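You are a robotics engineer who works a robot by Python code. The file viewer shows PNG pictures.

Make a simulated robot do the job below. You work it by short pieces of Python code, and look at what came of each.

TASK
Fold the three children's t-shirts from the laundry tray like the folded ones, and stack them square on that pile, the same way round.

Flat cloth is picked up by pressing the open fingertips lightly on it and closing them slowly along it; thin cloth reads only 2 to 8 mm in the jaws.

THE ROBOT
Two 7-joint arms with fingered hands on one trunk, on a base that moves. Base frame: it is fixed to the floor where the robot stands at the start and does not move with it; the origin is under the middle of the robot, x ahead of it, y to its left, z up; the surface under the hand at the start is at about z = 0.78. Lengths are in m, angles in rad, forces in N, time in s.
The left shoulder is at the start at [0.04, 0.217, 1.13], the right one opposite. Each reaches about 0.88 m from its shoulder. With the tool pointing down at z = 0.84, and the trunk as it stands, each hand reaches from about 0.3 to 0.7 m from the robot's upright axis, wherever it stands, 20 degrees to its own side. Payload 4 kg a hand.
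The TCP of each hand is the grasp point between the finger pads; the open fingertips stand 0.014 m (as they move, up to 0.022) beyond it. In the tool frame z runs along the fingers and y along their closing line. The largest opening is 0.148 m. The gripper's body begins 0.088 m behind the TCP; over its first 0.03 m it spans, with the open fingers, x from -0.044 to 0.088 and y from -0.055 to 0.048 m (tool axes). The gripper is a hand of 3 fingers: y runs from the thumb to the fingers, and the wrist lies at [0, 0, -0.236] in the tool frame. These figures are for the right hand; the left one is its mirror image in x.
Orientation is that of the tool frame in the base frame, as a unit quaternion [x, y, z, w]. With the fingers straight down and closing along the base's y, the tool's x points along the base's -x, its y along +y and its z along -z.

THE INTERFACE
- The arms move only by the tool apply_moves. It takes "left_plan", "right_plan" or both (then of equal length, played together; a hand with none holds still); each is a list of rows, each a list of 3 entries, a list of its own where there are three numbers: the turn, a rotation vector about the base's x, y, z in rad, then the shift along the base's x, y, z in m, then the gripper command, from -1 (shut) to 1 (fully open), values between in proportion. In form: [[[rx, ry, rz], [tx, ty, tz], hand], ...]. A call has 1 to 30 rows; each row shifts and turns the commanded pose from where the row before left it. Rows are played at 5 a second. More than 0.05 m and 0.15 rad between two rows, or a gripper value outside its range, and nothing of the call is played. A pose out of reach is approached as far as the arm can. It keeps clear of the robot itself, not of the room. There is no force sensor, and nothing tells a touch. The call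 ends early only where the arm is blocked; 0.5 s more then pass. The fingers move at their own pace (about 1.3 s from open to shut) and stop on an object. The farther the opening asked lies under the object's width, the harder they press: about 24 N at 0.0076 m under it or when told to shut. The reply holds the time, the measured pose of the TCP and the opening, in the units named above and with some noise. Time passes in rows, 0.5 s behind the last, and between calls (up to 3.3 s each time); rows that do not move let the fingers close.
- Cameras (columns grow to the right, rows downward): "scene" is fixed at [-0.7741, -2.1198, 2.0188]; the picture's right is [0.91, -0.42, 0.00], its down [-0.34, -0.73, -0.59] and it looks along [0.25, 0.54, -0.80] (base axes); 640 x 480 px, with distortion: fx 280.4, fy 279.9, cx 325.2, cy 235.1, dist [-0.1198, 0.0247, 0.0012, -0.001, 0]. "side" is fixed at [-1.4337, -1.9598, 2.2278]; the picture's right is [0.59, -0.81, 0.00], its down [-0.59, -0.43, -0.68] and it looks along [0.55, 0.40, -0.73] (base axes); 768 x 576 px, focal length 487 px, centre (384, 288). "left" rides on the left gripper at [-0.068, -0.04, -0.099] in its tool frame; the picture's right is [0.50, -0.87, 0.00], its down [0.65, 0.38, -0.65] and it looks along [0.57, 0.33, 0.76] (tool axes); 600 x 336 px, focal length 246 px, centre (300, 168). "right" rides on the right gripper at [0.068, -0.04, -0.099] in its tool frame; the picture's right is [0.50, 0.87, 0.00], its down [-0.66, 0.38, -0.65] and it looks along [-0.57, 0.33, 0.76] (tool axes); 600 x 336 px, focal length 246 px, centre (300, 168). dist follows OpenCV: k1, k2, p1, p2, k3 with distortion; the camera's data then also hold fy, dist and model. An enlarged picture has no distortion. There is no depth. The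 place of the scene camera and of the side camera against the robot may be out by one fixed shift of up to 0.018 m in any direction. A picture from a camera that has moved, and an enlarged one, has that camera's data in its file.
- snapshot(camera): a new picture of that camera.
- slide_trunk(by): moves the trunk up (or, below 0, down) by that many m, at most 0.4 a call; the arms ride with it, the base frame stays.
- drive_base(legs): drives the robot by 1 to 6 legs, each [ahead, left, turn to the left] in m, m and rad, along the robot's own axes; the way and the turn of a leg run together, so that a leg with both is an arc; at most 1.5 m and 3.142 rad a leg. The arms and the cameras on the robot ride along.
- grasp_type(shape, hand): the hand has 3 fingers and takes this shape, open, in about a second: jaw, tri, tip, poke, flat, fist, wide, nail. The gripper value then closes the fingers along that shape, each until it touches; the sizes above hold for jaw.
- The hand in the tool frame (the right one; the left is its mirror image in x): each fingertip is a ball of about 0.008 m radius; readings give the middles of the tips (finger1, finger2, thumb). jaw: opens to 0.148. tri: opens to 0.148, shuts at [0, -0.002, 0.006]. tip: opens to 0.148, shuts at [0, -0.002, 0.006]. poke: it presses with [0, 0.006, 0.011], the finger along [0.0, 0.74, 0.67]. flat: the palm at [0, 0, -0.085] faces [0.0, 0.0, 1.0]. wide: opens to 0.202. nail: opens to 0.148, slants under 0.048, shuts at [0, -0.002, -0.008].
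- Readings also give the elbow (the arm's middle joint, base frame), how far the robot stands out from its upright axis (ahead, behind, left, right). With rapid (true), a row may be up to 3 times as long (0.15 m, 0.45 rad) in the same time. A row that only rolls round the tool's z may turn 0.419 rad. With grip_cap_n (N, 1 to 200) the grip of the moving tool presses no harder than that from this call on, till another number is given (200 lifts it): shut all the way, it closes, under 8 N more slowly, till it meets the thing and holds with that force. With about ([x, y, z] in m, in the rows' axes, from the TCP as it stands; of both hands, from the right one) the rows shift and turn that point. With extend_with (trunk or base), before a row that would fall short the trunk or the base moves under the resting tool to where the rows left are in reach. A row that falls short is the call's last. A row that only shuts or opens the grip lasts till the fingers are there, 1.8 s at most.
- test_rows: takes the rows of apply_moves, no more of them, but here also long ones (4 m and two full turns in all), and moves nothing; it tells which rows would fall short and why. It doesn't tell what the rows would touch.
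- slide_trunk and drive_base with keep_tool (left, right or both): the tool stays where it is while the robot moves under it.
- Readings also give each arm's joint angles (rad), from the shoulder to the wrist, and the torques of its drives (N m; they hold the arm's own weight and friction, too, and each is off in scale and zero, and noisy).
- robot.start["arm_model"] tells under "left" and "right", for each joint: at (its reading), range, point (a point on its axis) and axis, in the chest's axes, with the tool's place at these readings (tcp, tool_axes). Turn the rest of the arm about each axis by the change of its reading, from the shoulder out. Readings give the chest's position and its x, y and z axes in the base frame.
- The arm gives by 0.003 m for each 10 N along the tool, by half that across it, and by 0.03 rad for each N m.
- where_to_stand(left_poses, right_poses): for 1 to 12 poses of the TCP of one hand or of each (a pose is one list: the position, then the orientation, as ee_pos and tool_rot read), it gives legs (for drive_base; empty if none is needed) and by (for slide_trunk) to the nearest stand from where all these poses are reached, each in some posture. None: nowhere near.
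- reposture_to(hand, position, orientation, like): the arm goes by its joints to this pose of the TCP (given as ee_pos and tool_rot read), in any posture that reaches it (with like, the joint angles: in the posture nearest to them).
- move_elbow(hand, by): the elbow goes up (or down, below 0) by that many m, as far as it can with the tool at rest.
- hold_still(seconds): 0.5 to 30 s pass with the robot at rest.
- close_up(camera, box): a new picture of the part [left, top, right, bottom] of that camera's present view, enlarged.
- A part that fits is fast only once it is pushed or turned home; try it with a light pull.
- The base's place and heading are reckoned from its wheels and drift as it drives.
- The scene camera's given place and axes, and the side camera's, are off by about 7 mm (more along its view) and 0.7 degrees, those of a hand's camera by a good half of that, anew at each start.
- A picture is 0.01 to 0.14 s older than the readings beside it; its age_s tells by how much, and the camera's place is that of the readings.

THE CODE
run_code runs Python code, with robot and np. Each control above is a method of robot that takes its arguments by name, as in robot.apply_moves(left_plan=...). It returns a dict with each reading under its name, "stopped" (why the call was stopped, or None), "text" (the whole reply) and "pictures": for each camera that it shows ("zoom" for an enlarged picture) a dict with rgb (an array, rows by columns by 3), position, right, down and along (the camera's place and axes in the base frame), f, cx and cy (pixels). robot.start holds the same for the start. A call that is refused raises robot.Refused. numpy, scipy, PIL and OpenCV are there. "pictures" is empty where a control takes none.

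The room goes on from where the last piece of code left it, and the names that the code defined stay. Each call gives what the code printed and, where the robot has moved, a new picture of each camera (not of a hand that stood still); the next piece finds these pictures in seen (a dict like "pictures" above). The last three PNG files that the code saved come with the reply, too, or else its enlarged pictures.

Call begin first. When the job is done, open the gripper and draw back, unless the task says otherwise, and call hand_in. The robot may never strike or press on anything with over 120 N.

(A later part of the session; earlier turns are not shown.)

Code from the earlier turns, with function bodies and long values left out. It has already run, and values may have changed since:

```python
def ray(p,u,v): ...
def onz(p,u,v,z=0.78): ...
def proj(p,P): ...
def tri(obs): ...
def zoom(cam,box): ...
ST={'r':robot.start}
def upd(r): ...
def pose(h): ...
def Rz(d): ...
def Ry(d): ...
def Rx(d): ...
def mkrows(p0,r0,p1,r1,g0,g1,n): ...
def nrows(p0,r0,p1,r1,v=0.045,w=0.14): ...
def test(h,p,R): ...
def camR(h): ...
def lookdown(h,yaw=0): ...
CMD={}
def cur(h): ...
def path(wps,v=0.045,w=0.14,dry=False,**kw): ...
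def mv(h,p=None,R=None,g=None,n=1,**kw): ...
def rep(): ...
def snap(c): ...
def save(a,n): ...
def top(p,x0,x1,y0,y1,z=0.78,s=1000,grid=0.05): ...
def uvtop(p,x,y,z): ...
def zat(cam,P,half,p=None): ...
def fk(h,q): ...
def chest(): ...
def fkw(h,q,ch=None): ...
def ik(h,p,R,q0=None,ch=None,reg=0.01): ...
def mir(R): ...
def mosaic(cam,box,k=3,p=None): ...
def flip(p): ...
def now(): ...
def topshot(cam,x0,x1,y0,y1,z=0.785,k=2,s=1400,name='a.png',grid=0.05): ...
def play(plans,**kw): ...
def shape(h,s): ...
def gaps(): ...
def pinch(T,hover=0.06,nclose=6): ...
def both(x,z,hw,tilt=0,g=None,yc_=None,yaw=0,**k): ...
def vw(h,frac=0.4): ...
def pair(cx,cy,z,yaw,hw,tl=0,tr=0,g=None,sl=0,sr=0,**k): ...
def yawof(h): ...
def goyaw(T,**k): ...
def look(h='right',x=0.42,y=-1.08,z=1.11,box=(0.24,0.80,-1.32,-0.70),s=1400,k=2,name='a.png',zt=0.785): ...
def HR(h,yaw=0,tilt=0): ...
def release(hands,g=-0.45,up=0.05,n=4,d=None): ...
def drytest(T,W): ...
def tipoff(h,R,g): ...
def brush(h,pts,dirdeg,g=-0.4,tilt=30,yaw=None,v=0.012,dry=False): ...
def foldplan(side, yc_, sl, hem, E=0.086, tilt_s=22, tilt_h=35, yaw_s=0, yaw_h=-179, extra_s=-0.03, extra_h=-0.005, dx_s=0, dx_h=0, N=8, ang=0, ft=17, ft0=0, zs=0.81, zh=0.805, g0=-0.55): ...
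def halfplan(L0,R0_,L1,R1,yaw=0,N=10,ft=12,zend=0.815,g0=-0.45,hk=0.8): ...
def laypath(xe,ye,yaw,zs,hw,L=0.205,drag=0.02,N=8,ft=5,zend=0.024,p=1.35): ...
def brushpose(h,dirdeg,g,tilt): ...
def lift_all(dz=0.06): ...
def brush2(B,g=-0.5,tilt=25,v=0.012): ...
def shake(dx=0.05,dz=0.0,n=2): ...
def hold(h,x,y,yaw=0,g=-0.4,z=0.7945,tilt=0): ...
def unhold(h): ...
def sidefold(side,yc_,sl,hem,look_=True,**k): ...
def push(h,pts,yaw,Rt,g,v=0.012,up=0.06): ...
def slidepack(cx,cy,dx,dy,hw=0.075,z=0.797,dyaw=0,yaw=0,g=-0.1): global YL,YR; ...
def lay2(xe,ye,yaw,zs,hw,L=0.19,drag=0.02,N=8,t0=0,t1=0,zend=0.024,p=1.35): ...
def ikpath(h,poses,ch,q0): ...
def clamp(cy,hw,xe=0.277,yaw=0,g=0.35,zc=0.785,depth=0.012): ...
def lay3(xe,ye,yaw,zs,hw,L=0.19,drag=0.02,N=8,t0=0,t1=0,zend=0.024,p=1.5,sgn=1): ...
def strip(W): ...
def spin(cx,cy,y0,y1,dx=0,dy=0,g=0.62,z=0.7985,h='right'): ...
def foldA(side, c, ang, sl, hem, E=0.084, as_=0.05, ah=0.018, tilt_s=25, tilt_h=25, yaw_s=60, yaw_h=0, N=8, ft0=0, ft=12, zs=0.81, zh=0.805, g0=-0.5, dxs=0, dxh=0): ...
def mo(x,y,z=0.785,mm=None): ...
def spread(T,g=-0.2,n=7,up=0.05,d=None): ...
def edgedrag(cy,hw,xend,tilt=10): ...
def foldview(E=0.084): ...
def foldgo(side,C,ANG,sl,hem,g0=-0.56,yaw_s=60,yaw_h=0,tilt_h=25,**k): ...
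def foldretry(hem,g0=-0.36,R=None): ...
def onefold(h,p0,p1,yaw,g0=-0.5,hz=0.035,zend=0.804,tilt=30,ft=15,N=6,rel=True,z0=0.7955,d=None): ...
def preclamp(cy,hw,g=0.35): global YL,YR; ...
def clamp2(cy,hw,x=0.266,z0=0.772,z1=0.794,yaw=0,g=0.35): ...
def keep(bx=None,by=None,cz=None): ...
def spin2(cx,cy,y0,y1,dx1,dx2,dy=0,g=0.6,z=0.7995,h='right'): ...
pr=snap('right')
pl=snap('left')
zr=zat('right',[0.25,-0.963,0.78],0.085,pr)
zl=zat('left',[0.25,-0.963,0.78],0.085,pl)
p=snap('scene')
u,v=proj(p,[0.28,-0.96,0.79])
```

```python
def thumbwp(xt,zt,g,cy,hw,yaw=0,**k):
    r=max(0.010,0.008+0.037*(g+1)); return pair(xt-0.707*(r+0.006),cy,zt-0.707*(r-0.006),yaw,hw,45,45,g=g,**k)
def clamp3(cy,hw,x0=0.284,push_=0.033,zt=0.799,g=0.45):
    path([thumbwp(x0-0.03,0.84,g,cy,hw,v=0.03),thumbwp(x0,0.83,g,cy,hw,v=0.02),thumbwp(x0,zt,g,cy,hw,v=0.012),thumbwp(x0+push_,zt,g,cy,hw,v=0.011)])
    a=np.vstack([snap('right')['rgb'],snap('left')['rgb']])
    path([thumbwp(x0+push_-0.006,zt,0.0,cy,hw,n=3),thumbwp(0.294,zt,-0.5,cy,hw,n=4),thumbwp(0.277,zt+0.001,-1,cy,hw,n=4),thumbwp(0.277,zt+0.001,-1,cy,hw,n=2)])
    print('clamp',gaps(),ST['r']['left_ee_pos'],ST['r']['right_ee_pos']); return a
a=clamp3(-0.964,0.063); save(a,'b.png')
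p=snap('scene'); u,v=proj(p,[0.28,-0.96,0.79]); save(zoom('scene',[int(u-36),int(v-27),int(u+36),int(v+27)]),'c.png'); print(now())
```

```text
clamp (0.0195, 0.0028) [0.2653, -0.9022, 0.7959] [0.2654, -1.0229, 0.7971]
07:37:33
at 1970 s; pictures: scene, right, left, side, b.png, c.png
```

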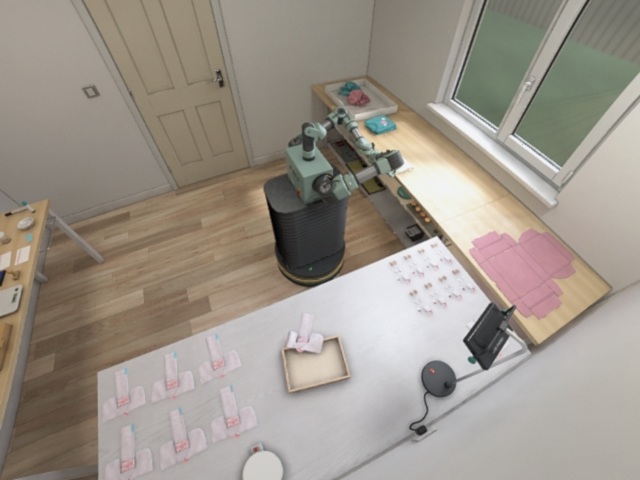

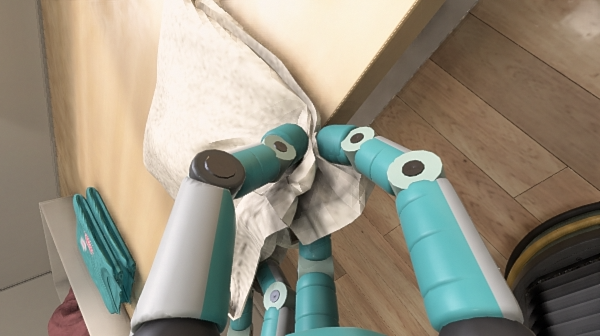

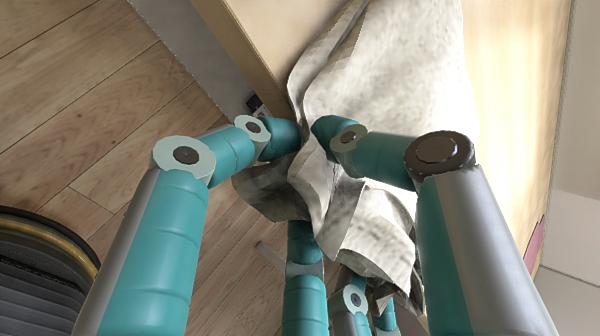

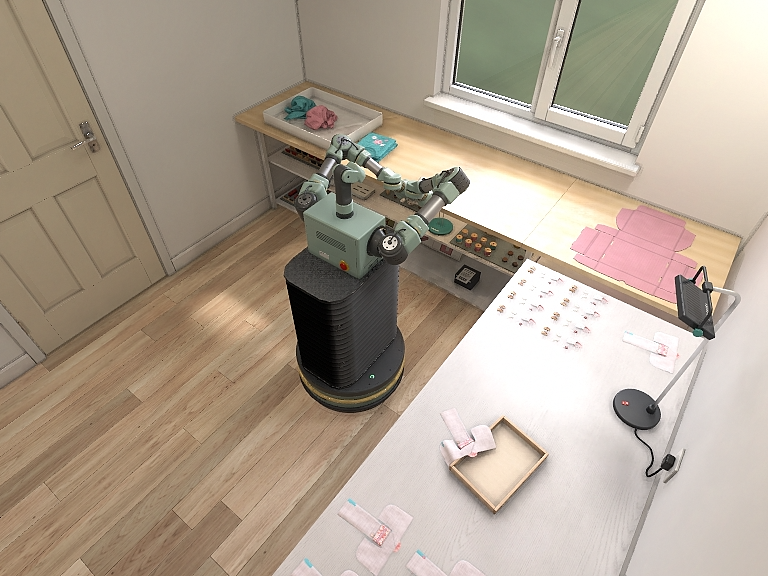

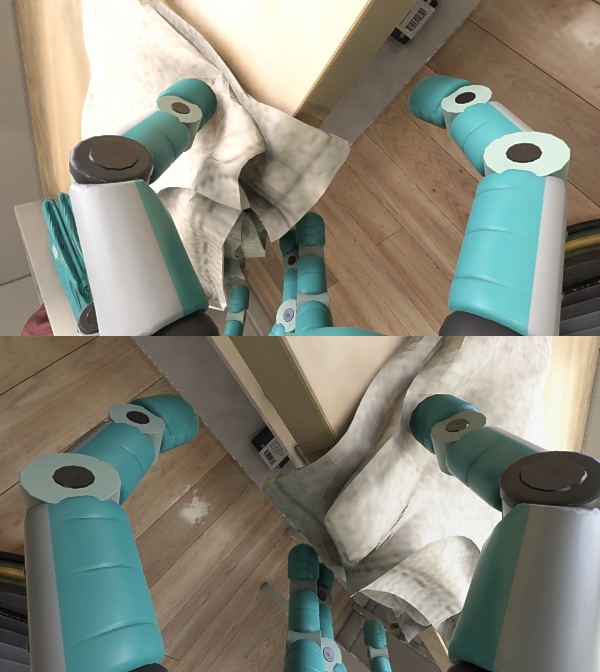

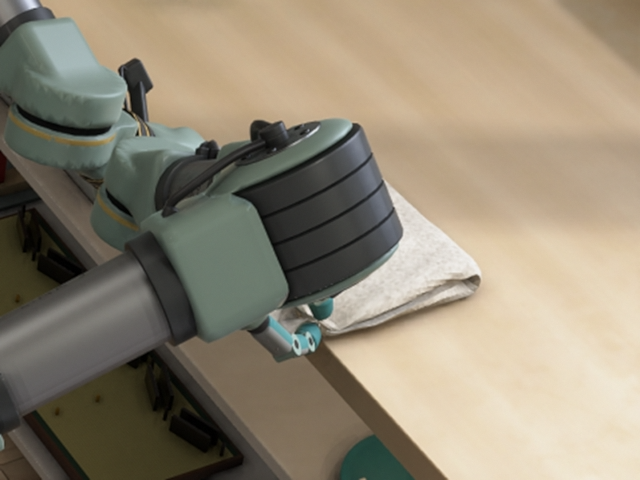

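```python
hw=0.062; cy=-0.963
W=[pair(0.278,cy,0.87,0,hw,42,42,v=0.03),pair(0.315,cy,0.94,0,hw,38,38,v=0.03),pair(0.345,cy,1.0,2,hw,33,33,v=0.03),pair(0.345,cy,1.02,6.7,hw,33,33,v=0.03)]
t=path(W,dry=True); print(t[:300])
if 'short' not in t:
    path(W); print(gaps())
    x,y,h=ST['r']['robot x, y, heading']
    upd(robot.drive_base(legs=[[-0.165-x,-0.485-cy,0]])); CMD.clear()
    print(ST['r']['robot x, y, heading'],ST['r']['left_ee_pos'],ST['r']['right_ee_pos'],gaps())
    pr=snap('right'); pl=snap('left')
    save(np.hstack([top(pl,0.30,0.70,-0.62,-0.30,0.815,1500),top(pr,0.30,0.70,-0.62,-0.30,0.815,1500)]),'a.png')
    p=snap('scene'); u,v=proj(p,[0.5,-0.48,0.9]); save(zoom('scene',[int(u-36),int(v-27),int(u+36),int(v+27)]),'c.png')
    p=snap('side'); u,v=proj(p,[0.5,-0.48,0.9]); save(zoom('side',[int(u-48),int(v-36),int(u+48),int(v+36)]),'b.png')
print(now())
```

```text
every row is in reach
left fingertips at the last pose, as now bent (base frame): [[0.333, -0.894, 1.013], [0.335, -0.91, 1.016], [0.348, -0.9, 1.022]]
right fingertips at the last pose, as now bent (base frame): [[0.351, -1.027, 1.013], [0.347, -1.01, 1.011], [0.365, -1.018, 1.021]]
(0.018, 0.0028)
[-0.1595, -0.4801, -0.015] [0.5135, -0.4222, 1.0182] [0.5279, -0.5411, 1.0213] (0.018, 0.0028)
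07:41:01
at 1978 s; pictures: scene, right, left, side, a.png, c.png, b.png
```

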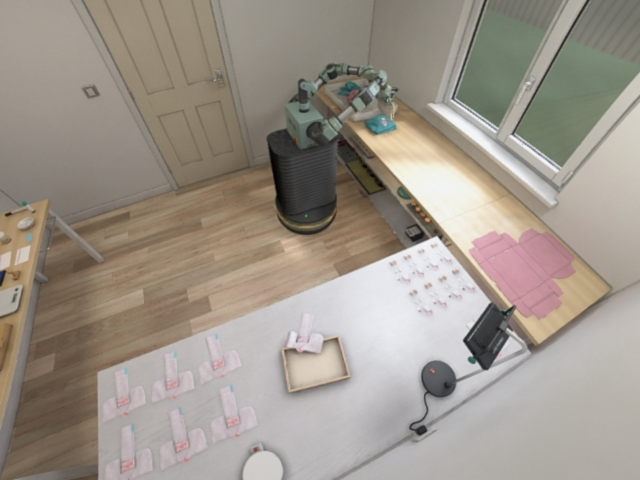

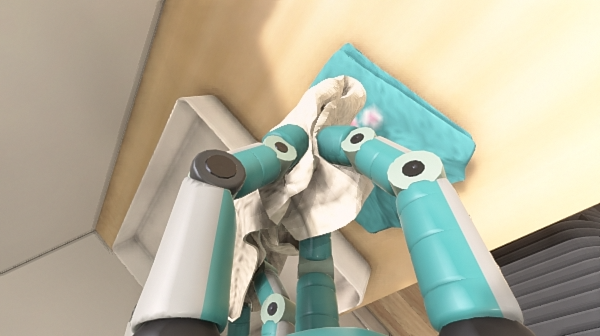

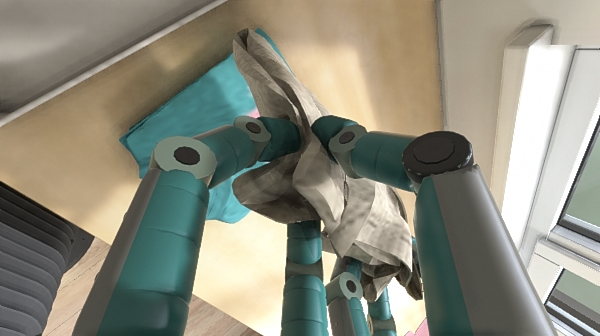

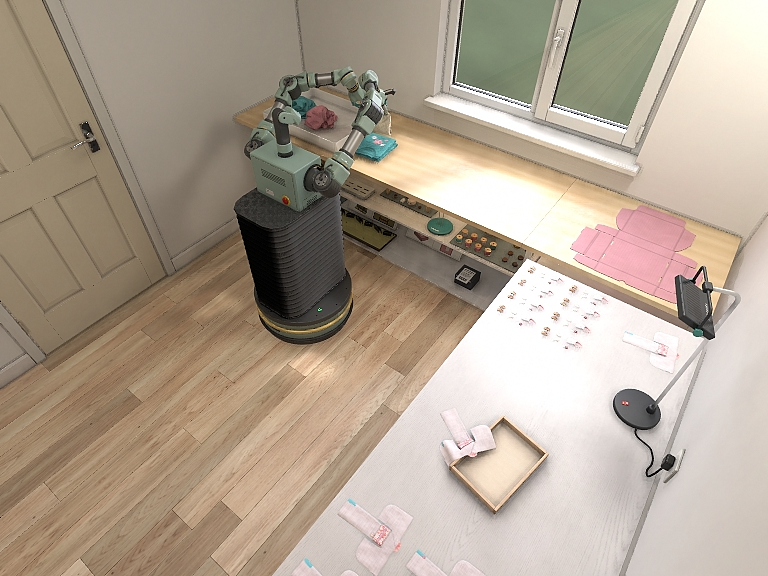

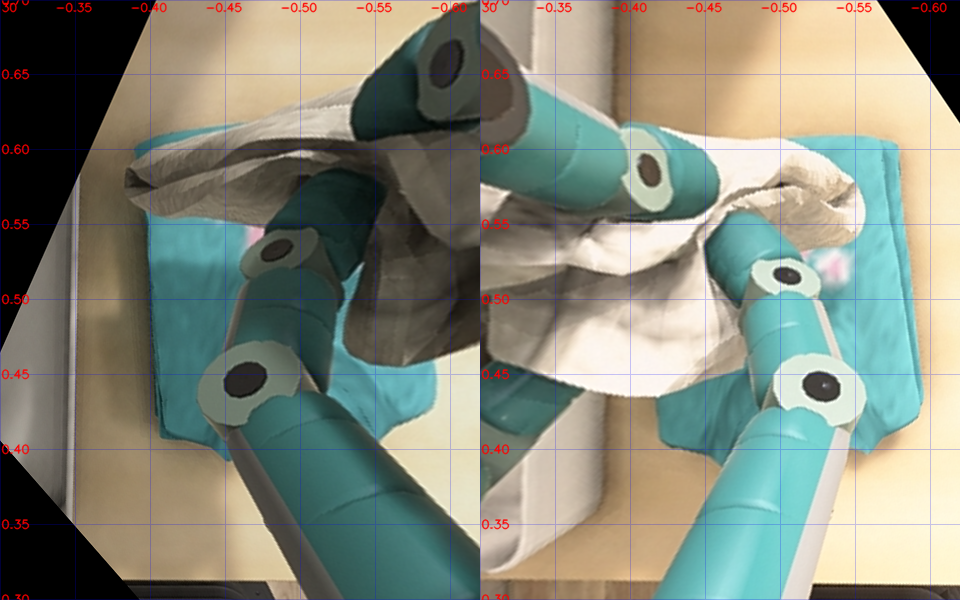

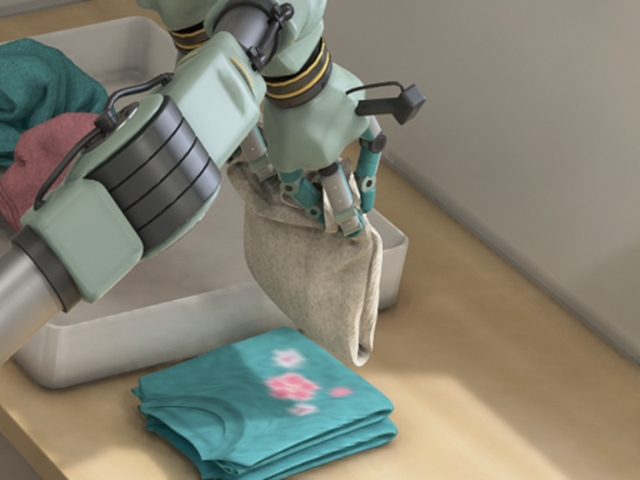

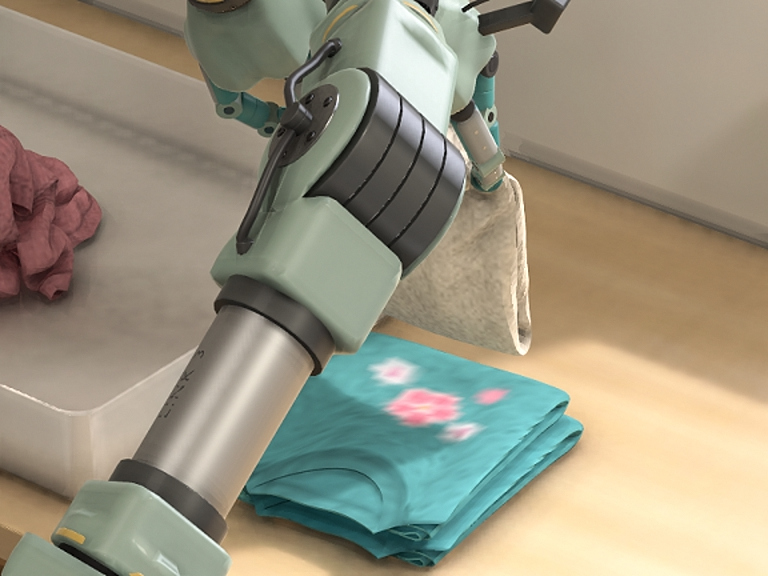

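```python
xe,ye,yw=0.444,-0.500,5.6
W=lay3(xe,ye,yw,0.815,hw,L=0.165,drag=-0.025,N=8,t0=33,t1=45,zend=0.025,p=1.3,sgn=-1)
p0=(W[0]['left'][0]+W[0]['right'][0])/2
W0=[pair(p0[0],p0[1],1.01,yw,hw,33,33,v=0.02)]
t=path([{k:v for k,v in w.items() if k not in('n','v')} for w in W0+W],dry=True); print(t[:400])
if 'short' not in t:
    path(W0+[{'left':(None,None,None),'n':2}]+W); print(gaps(),ST['r']['left_ee_pos'],ST['r']['right_ee_pos'])
    p=snap('scene'); u,v=proj(p,[0.5,-0.48,0.84]); save(zoom('scene',[int(u-28),int(v-21),int(u+28),int(v+21)]),'c.png')
    p=snap('side'); u,v=proj(p,[0.5,-0.48,0.84]); save(zoom('side',[int(u-40),int(v-30),int(u+40),int(v+30)]),'b.png')
print(now())
```

```text
every row is in reach
left fingertips at the last pose, as now bent (base frame): [[0.436, -0.431, 0.834], [0.437, -0.446, 0.837], [0.449, -0.437, 0.846]]
right fingertips at the last pose, as now bent (base frame): [[0.451, -0.57, 0.831], [0.448, -0.553, 0.828], [0.463, -0.56, 0.841]]
(0.018, 0.0029) [0.4371, -0.4385, 0.8422] [0.4492, -0.5606, 0.8418]
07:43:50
at 1985 s; pictures: scene, right, left, side, c.png, b.png
```

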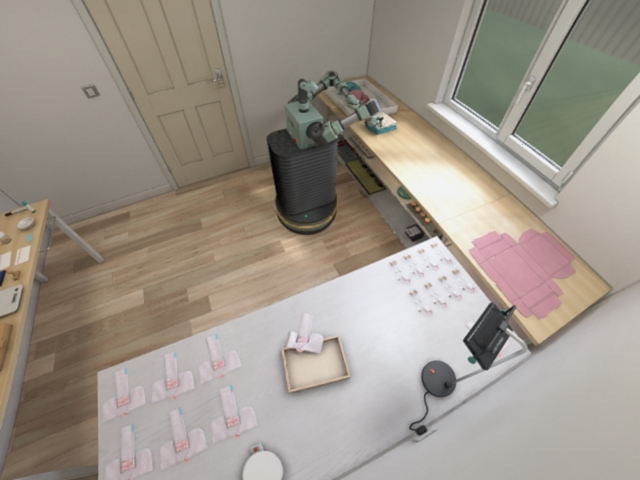

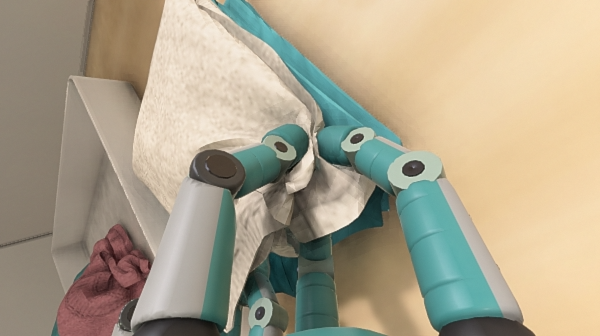

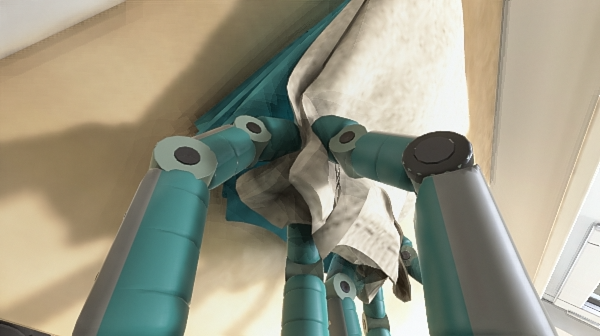

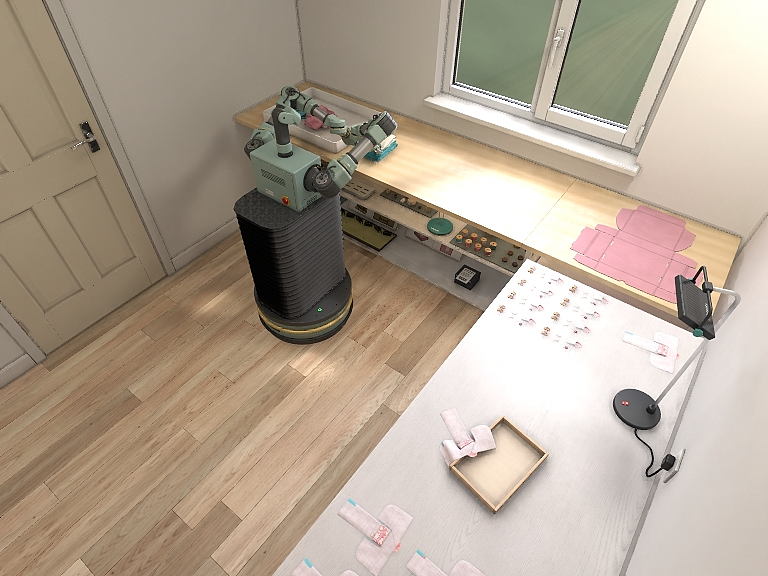

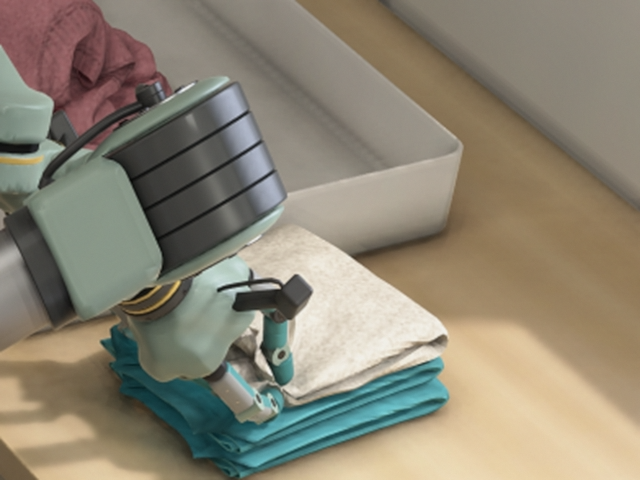

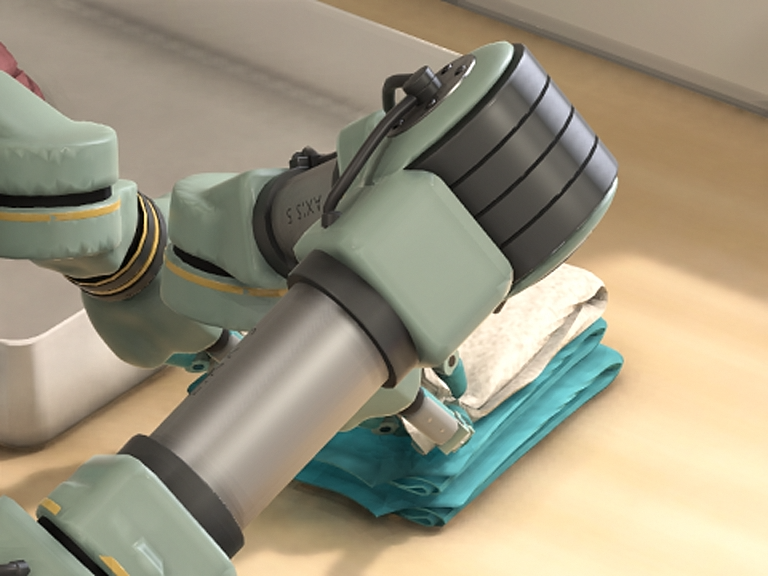

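```python
def unclamp(xe,ye,yw,z,hw):
    d=np.array([np.cos(np.radians(yw)),np.sin(np.radians(yw))]); P=lambda s:(xe-s*d[0],ye-s*d[1])
    path([pair(*P(0),z+0.009,yw,hw,45,45,g=-0.45,n=4),pair(*P(0),z+0.009,yw,hw,45,45,n=1),pair(*P(0.085),z+0.009,yw,hw,45,45,v=0.014),pair(*P(0.13),z+0.03,yw,hw,43,43,v=0.025)])
    a=np.vstack([snap('right')['rgb'],snap('left')['rgb']])
    path([pair(*P(0.13),z+0.16,yw,0.10,25,25)]); return a
a=unclamp(xe,ye,yw,0.840,hw); save(a,'b.png')
upd(robot.slide_trunk(by=float(1.18-ST['r']['chest position'][2]))); CMD.clear()
m=look(x=0.40,y=-0.58,z=1.12,box=(0.32,0.68,-0.68,-0.32),s=2400,zt=0.83)
p=snap('scene'); u,v=proj(p,[0.5,-0.48,0.82]); save(zoom('scene',[int(u-24),int(v-18),int(u+24),int(v+18)]),'c.png'); print(now())
```

```text
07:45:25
at 1999 s; pictures: scene, right, left, side, b.png, a.png, c.png
```

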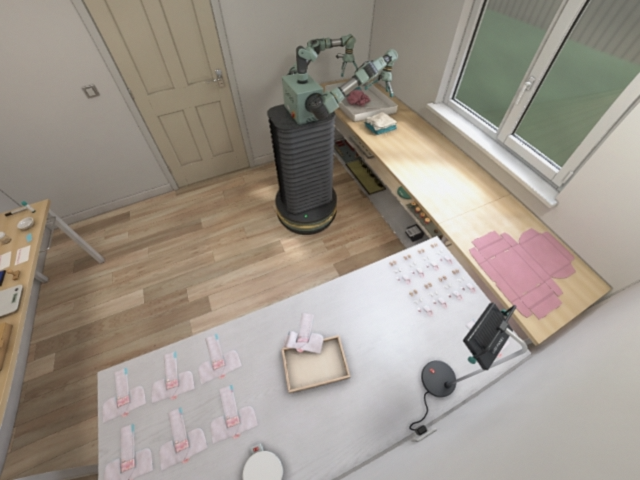

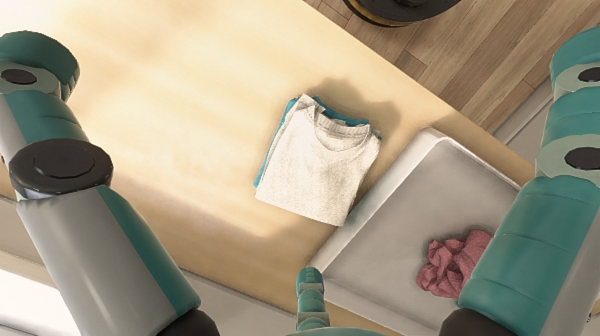

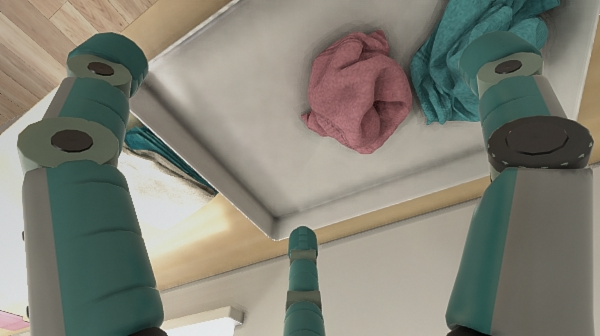

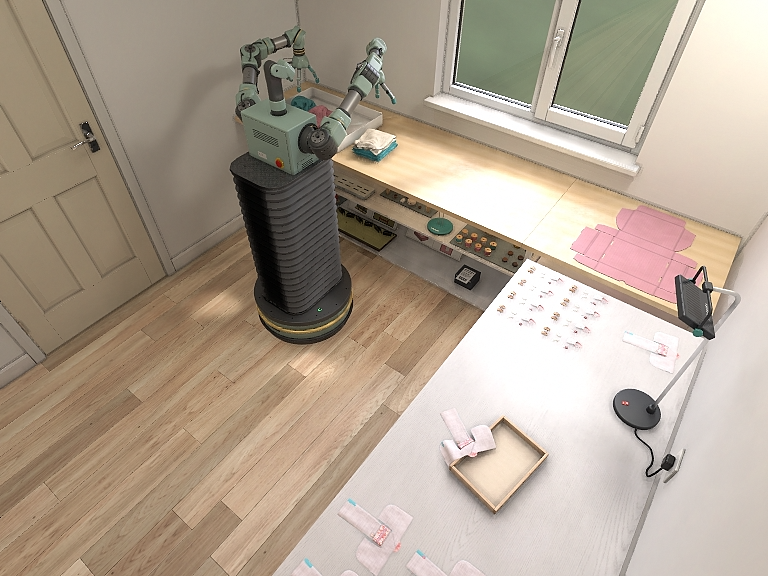

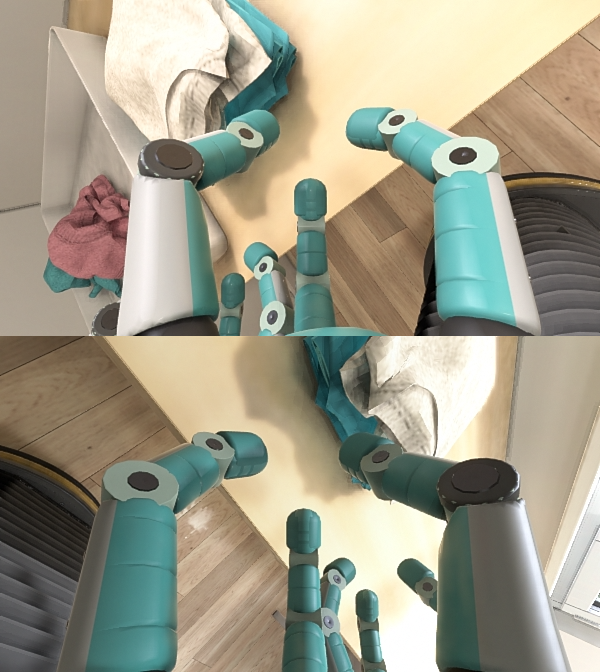

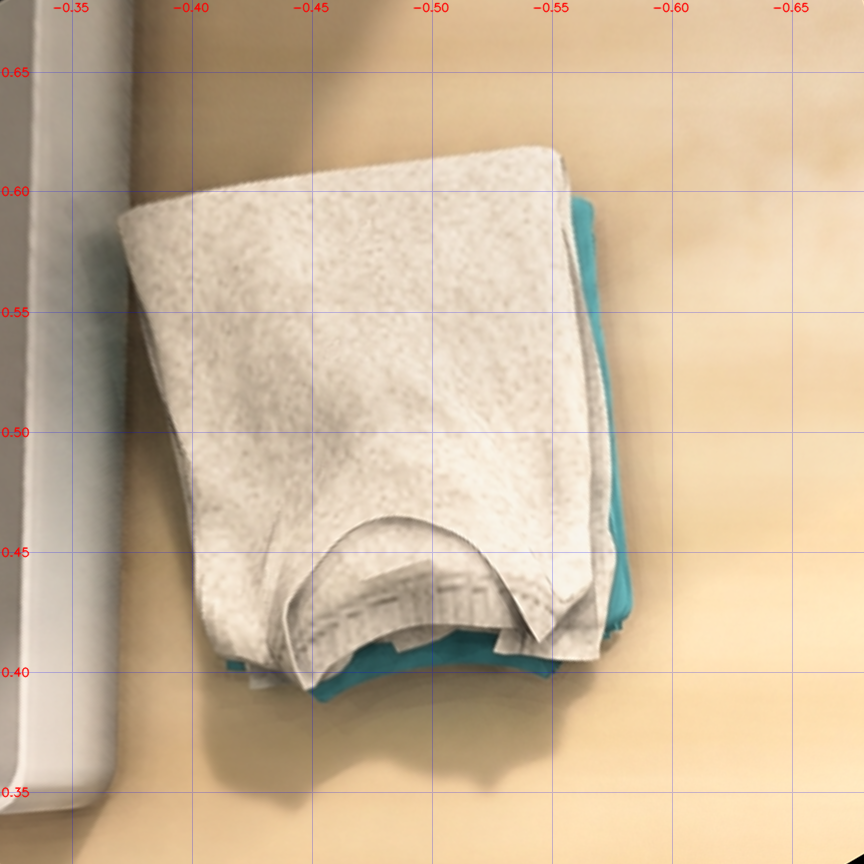

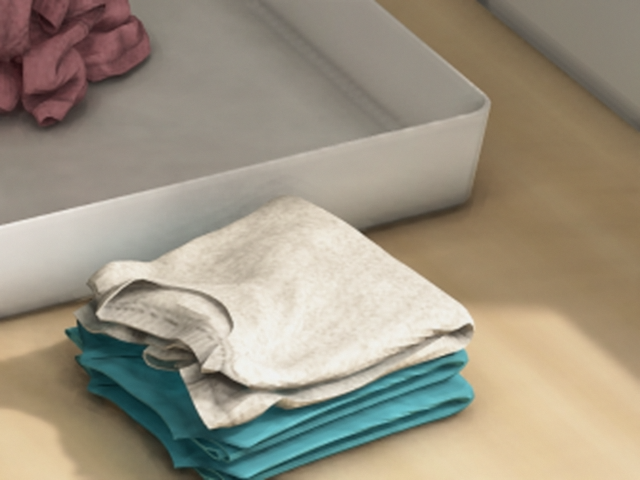

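```python
path([{'right':([0.30,-0.60,1.12],None,None),'left':([0.28,-0.22,1.10],None,None)}])
x,y,h=ST['r']['robot x, y, heading']
upd(robot.drive_base(legs=[[-0.03-x,0.02-y,-h]])); CMD.clear(); print(ST['r']['robot x, y, heading'])
path([{'right':([0.47,-0.09,1.04],None,None)}])
m=topshot('right',0.40,0.72,-0.20,0.20,z=0.81,k=3,s=2400); print(now())
```

```text
STOPPED: stopped in leg 1: the robot was blocked (the scanner: something stands in an arm's way); the commanded pose is now the measured one
[-0.0598, -0.0903, 0.008]
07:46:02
at 2010 s; pictures: scene, right, left, side, a.png
```

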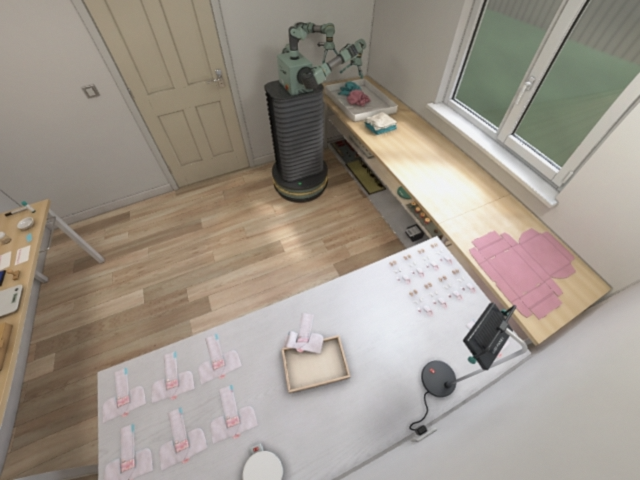

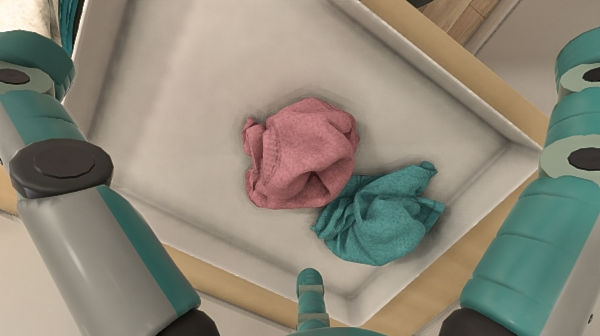

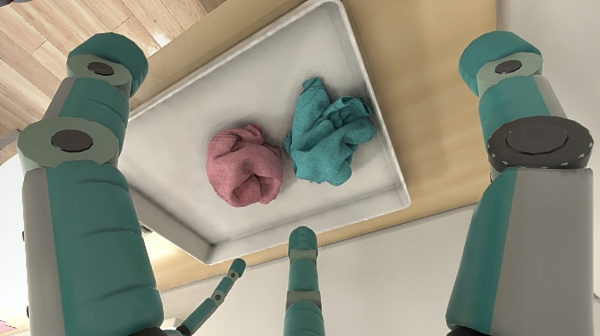

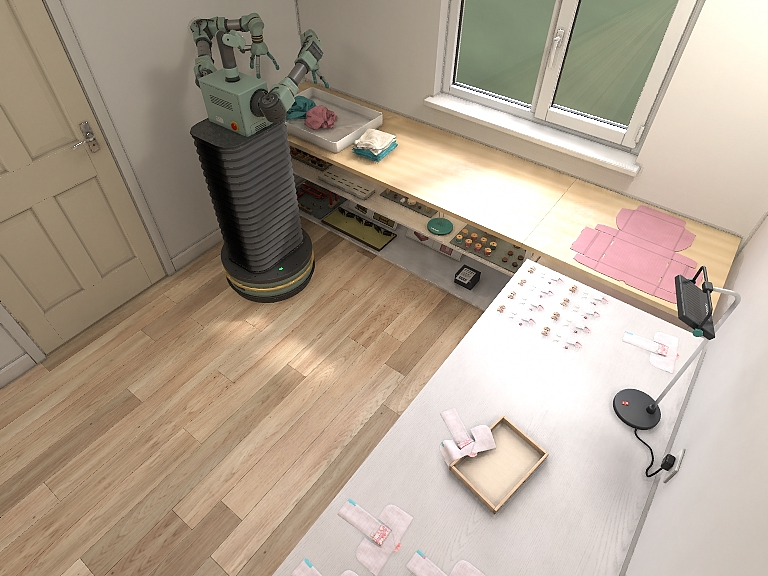

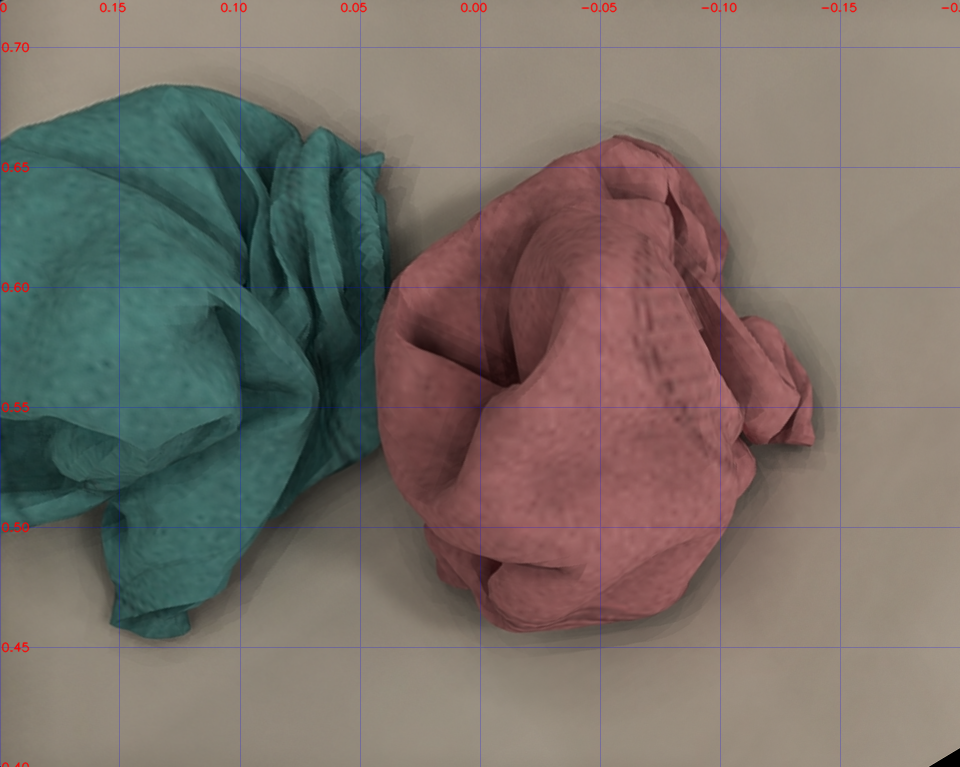

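```python
pr=snap('right'); pl=snap('left')
zr=zat('right',[0.55,-0.06,0.83],0.08,pr)
path([{'right':([0.47,-0.19,0.97],HR('right',45),None)}])
pr2=snap('right'); zr2=zat('right',[0.55,-0.06,0.83],0.08,pr2)
save(np.vstack([zr['rgb'],zr2['rgb']]),'b.png')
save(np.hstack([top(zr,0.46,0.66,-0.16,0.04,0.84,2500,0.02),top(zr2,0.46,0.66,-0.16,0.04,0.84,2500,0.02)]),'a.png'); print(zr['position'],zr2['position'])
```

```text
[ 0.4308 -0.1145  1.1604] [ 0.452  -0.268   1.0692]
at 2012 s; pictures: scene, right, side, b.png, a.png
```

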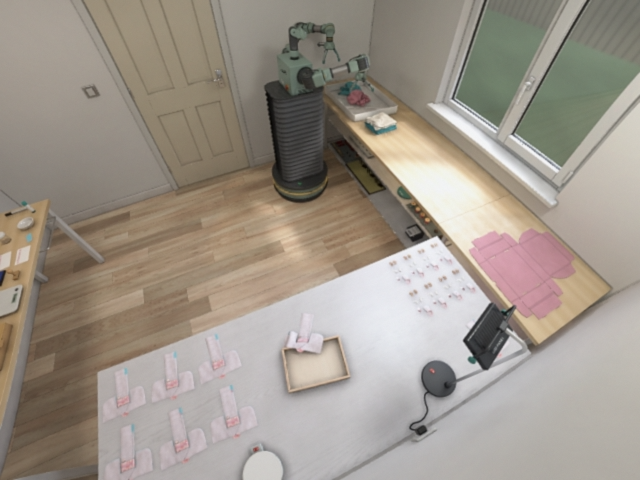

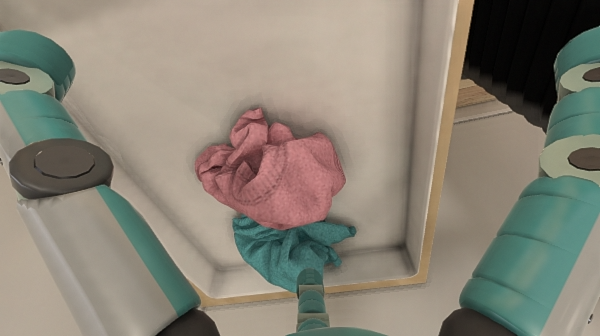

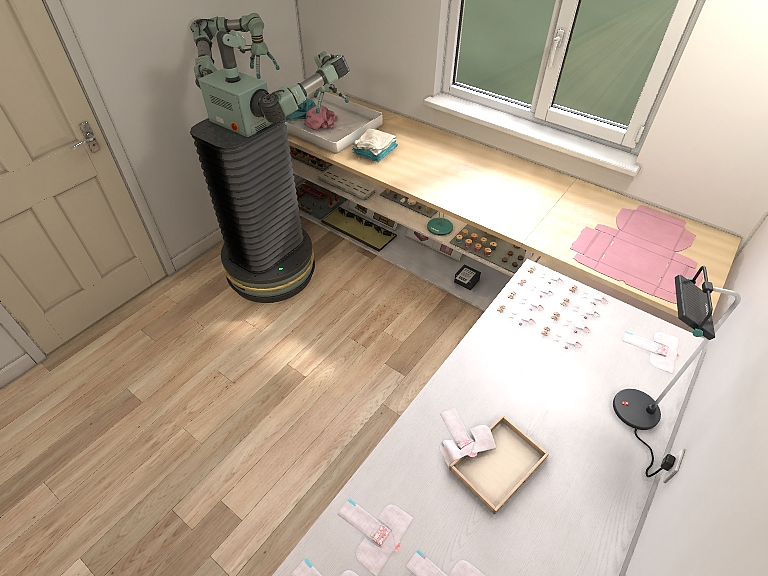

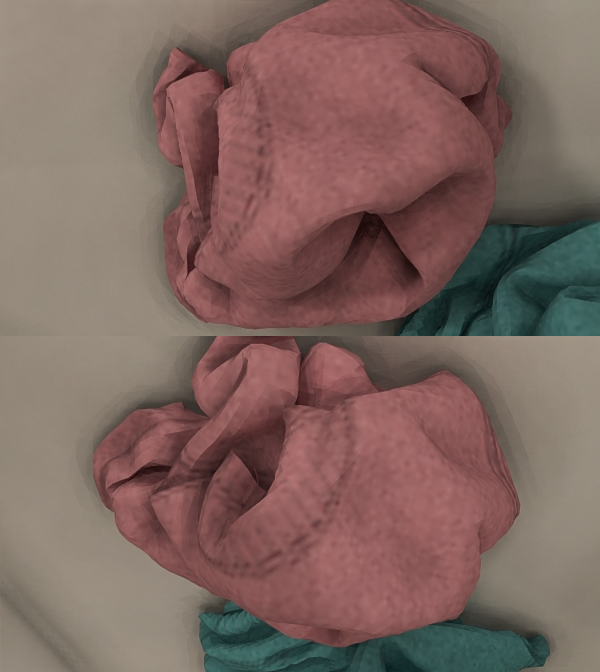

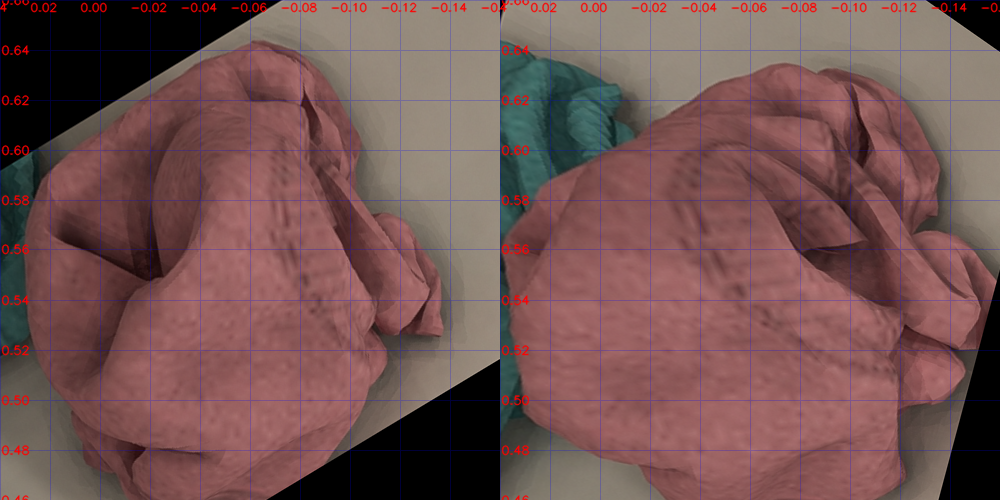

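```python
shape('right','jaw')
goyaw({'right':([0.535,-0.088,0.94],0,None,-0.3)})
path([{'right':([0.535,-0.088,0.857],None,None),'v':0.025},{'right':(None,None,-1),'n':7},{'right':(None,None,-1),'n':1},{'right':([0.53,-0.10,0.95],None,None),'v':0.03}])
print(gaps())
if gaps()[1]>0.004:
    path([{'right':([0.47,-0.16,1.27],None,None),'v':0.045}])
    upd(robot.slide_trunk(by=0.11)); CMD.clear(); print(gaps(),ST['r']['right_ee_pos'])
    p=snap('side'); u,v=proj(p,[0.47,-0.16,1.12]); save(zoom('side',[int(u-64),int(v-48),int(u+64),int(v+48)]),'b.png')
print(now())
```

```text
(0.1465, 0.0179)
(0.1465, 0.018) [0.4738, -0.1589, 1.3804]
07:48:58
at 2025 s; pictures: scene, right, left, side, b.png
```

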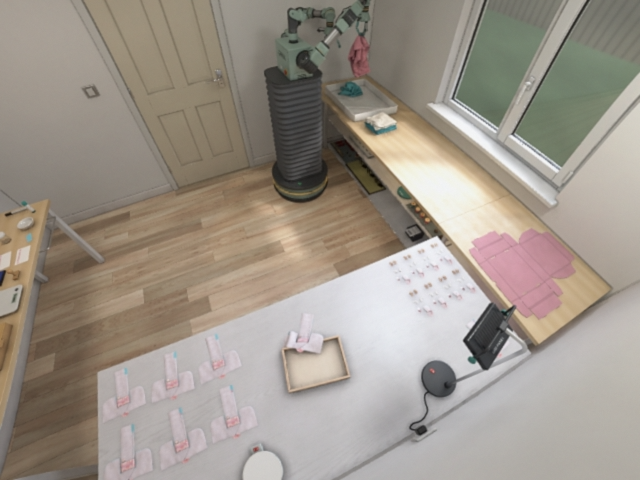

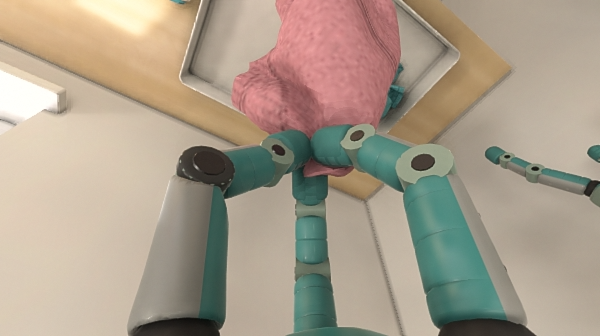

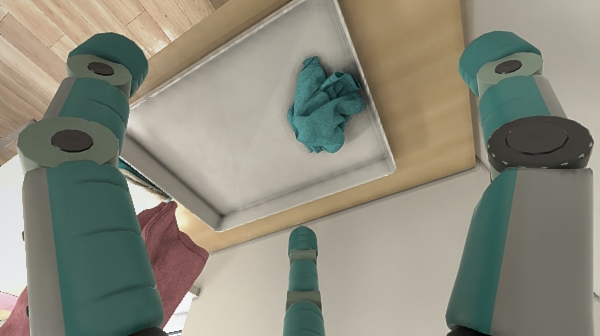

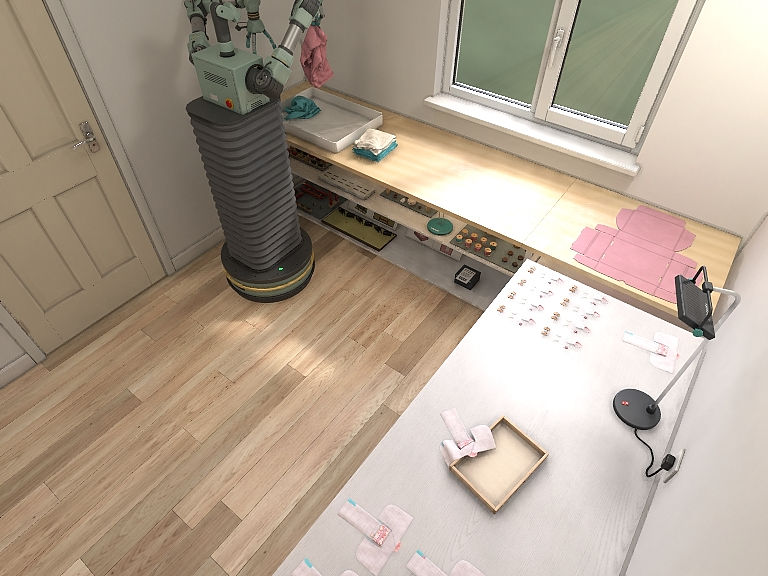

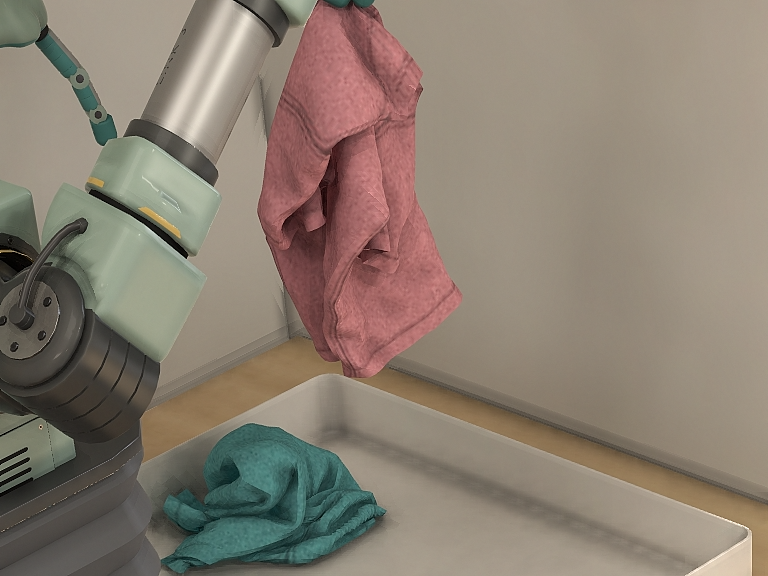

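```python
x,y,h=ST['r']['robot x, y, heading']
upd(robot.drive_base(legs=[[-0.02-x,-0.98-y,-h]])); CMD.clear(); print(ST['r']['robot x, y, heading'],ST['r']['right_ee_pos'],ST['r']['left_ee_pos'])
P=np.array(ST['r']['right_ee_pos'])
p=snap('side'); u,v=proj(p,P-[0,0,0.27]); save(zoom('side',[int(u-64),int(v-48),int(u+64),int(v+48)]),'b.png')
p=snap('scene'); u,v=proj(p,P-[0,0,0.27]); save(zoom('scene',[int(u-48),int(v-36),int(u+48),int(v+36)]),'c.png'); print(now())
```

```text
[-0.0153, -0.9883, 0.005] [0.5145, -1.0591, 1.3825] [0.4188, -0.7218, 1.2162]
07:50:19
at 2033 s; pictures: scene, right, left, side, b.png, c.png
```

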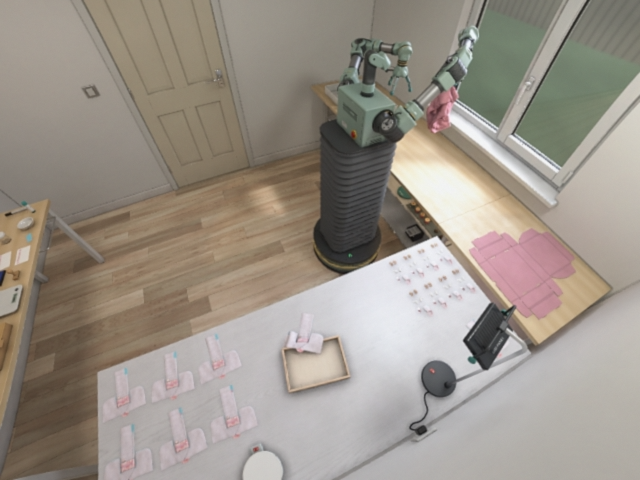

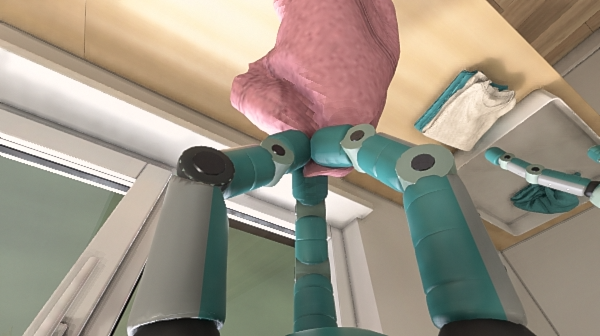

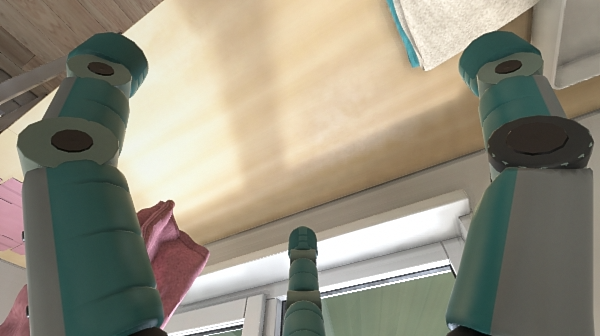

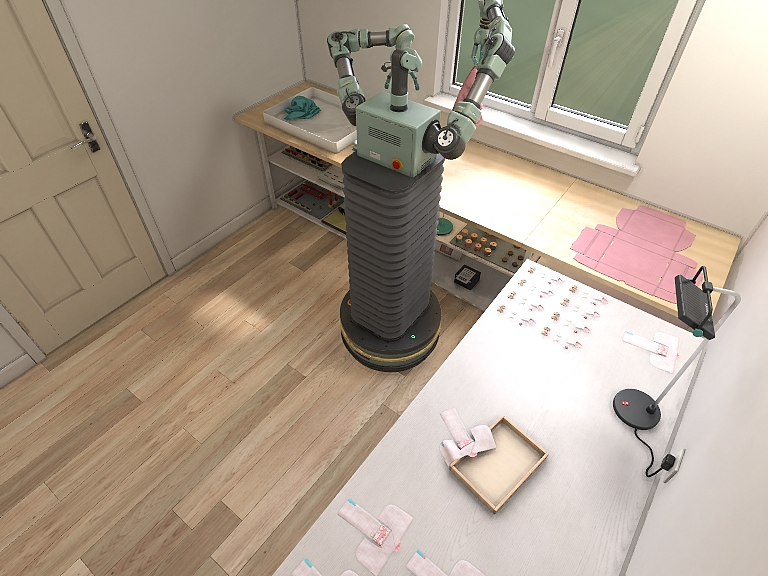

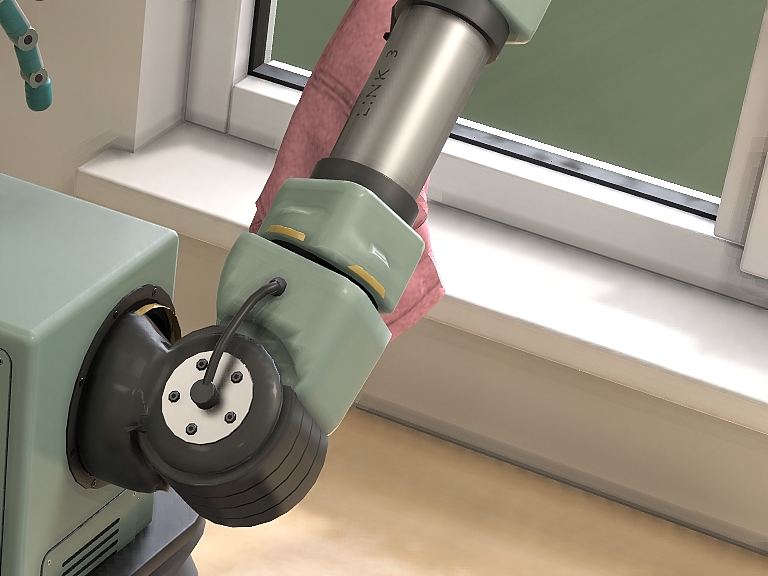

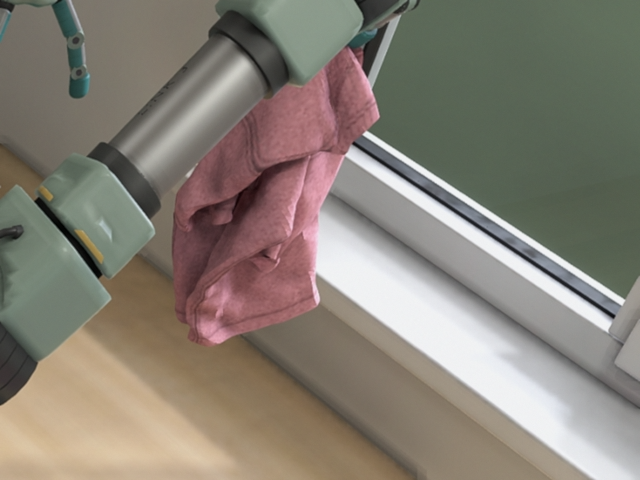

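```python
goyaw({'left':([0.30,-0.50,1.22],0,None,1),'right':([0.52,-1.16,1.38],0,None,-1)})
upd(robot.slide_trunk(by=float(1.185-ST['r']['chest position'][2]))); CMD.clear()
W=[{'right':([0.52,-1.15,1.20],None,None)},{'right':([0.52,-1.05,1.03],None,None)},{'right':([0.52,-0.90,0.89],None,None)},{'right':([0.51,-0.76,0.82],None,None)}]
t=path(W,dry=True); print(t[:300])
if 'short' not in t:
    path(W,v=0.04); release(['right'],g=-0.2,up=0.06)
    m=look(x=0.43,y=-1.06,box=(0.26,0.76,-1.30,-0.66),s=1500)
print(now())
```

```text
right hand would fall short: row 15, 16 (row 15: joint 2 at its end (1 is at the shoulder); short by 0.018 m and 0.0 rad; no clear posture reaches the last pose from here; it does with the base 0.1 m ahead and 0.0 to the left; it does with the tool turned by [0.367, -0.367, 0.0] rad about the base a
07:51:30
at 2038 s; pictures: scene, right, left, side
```

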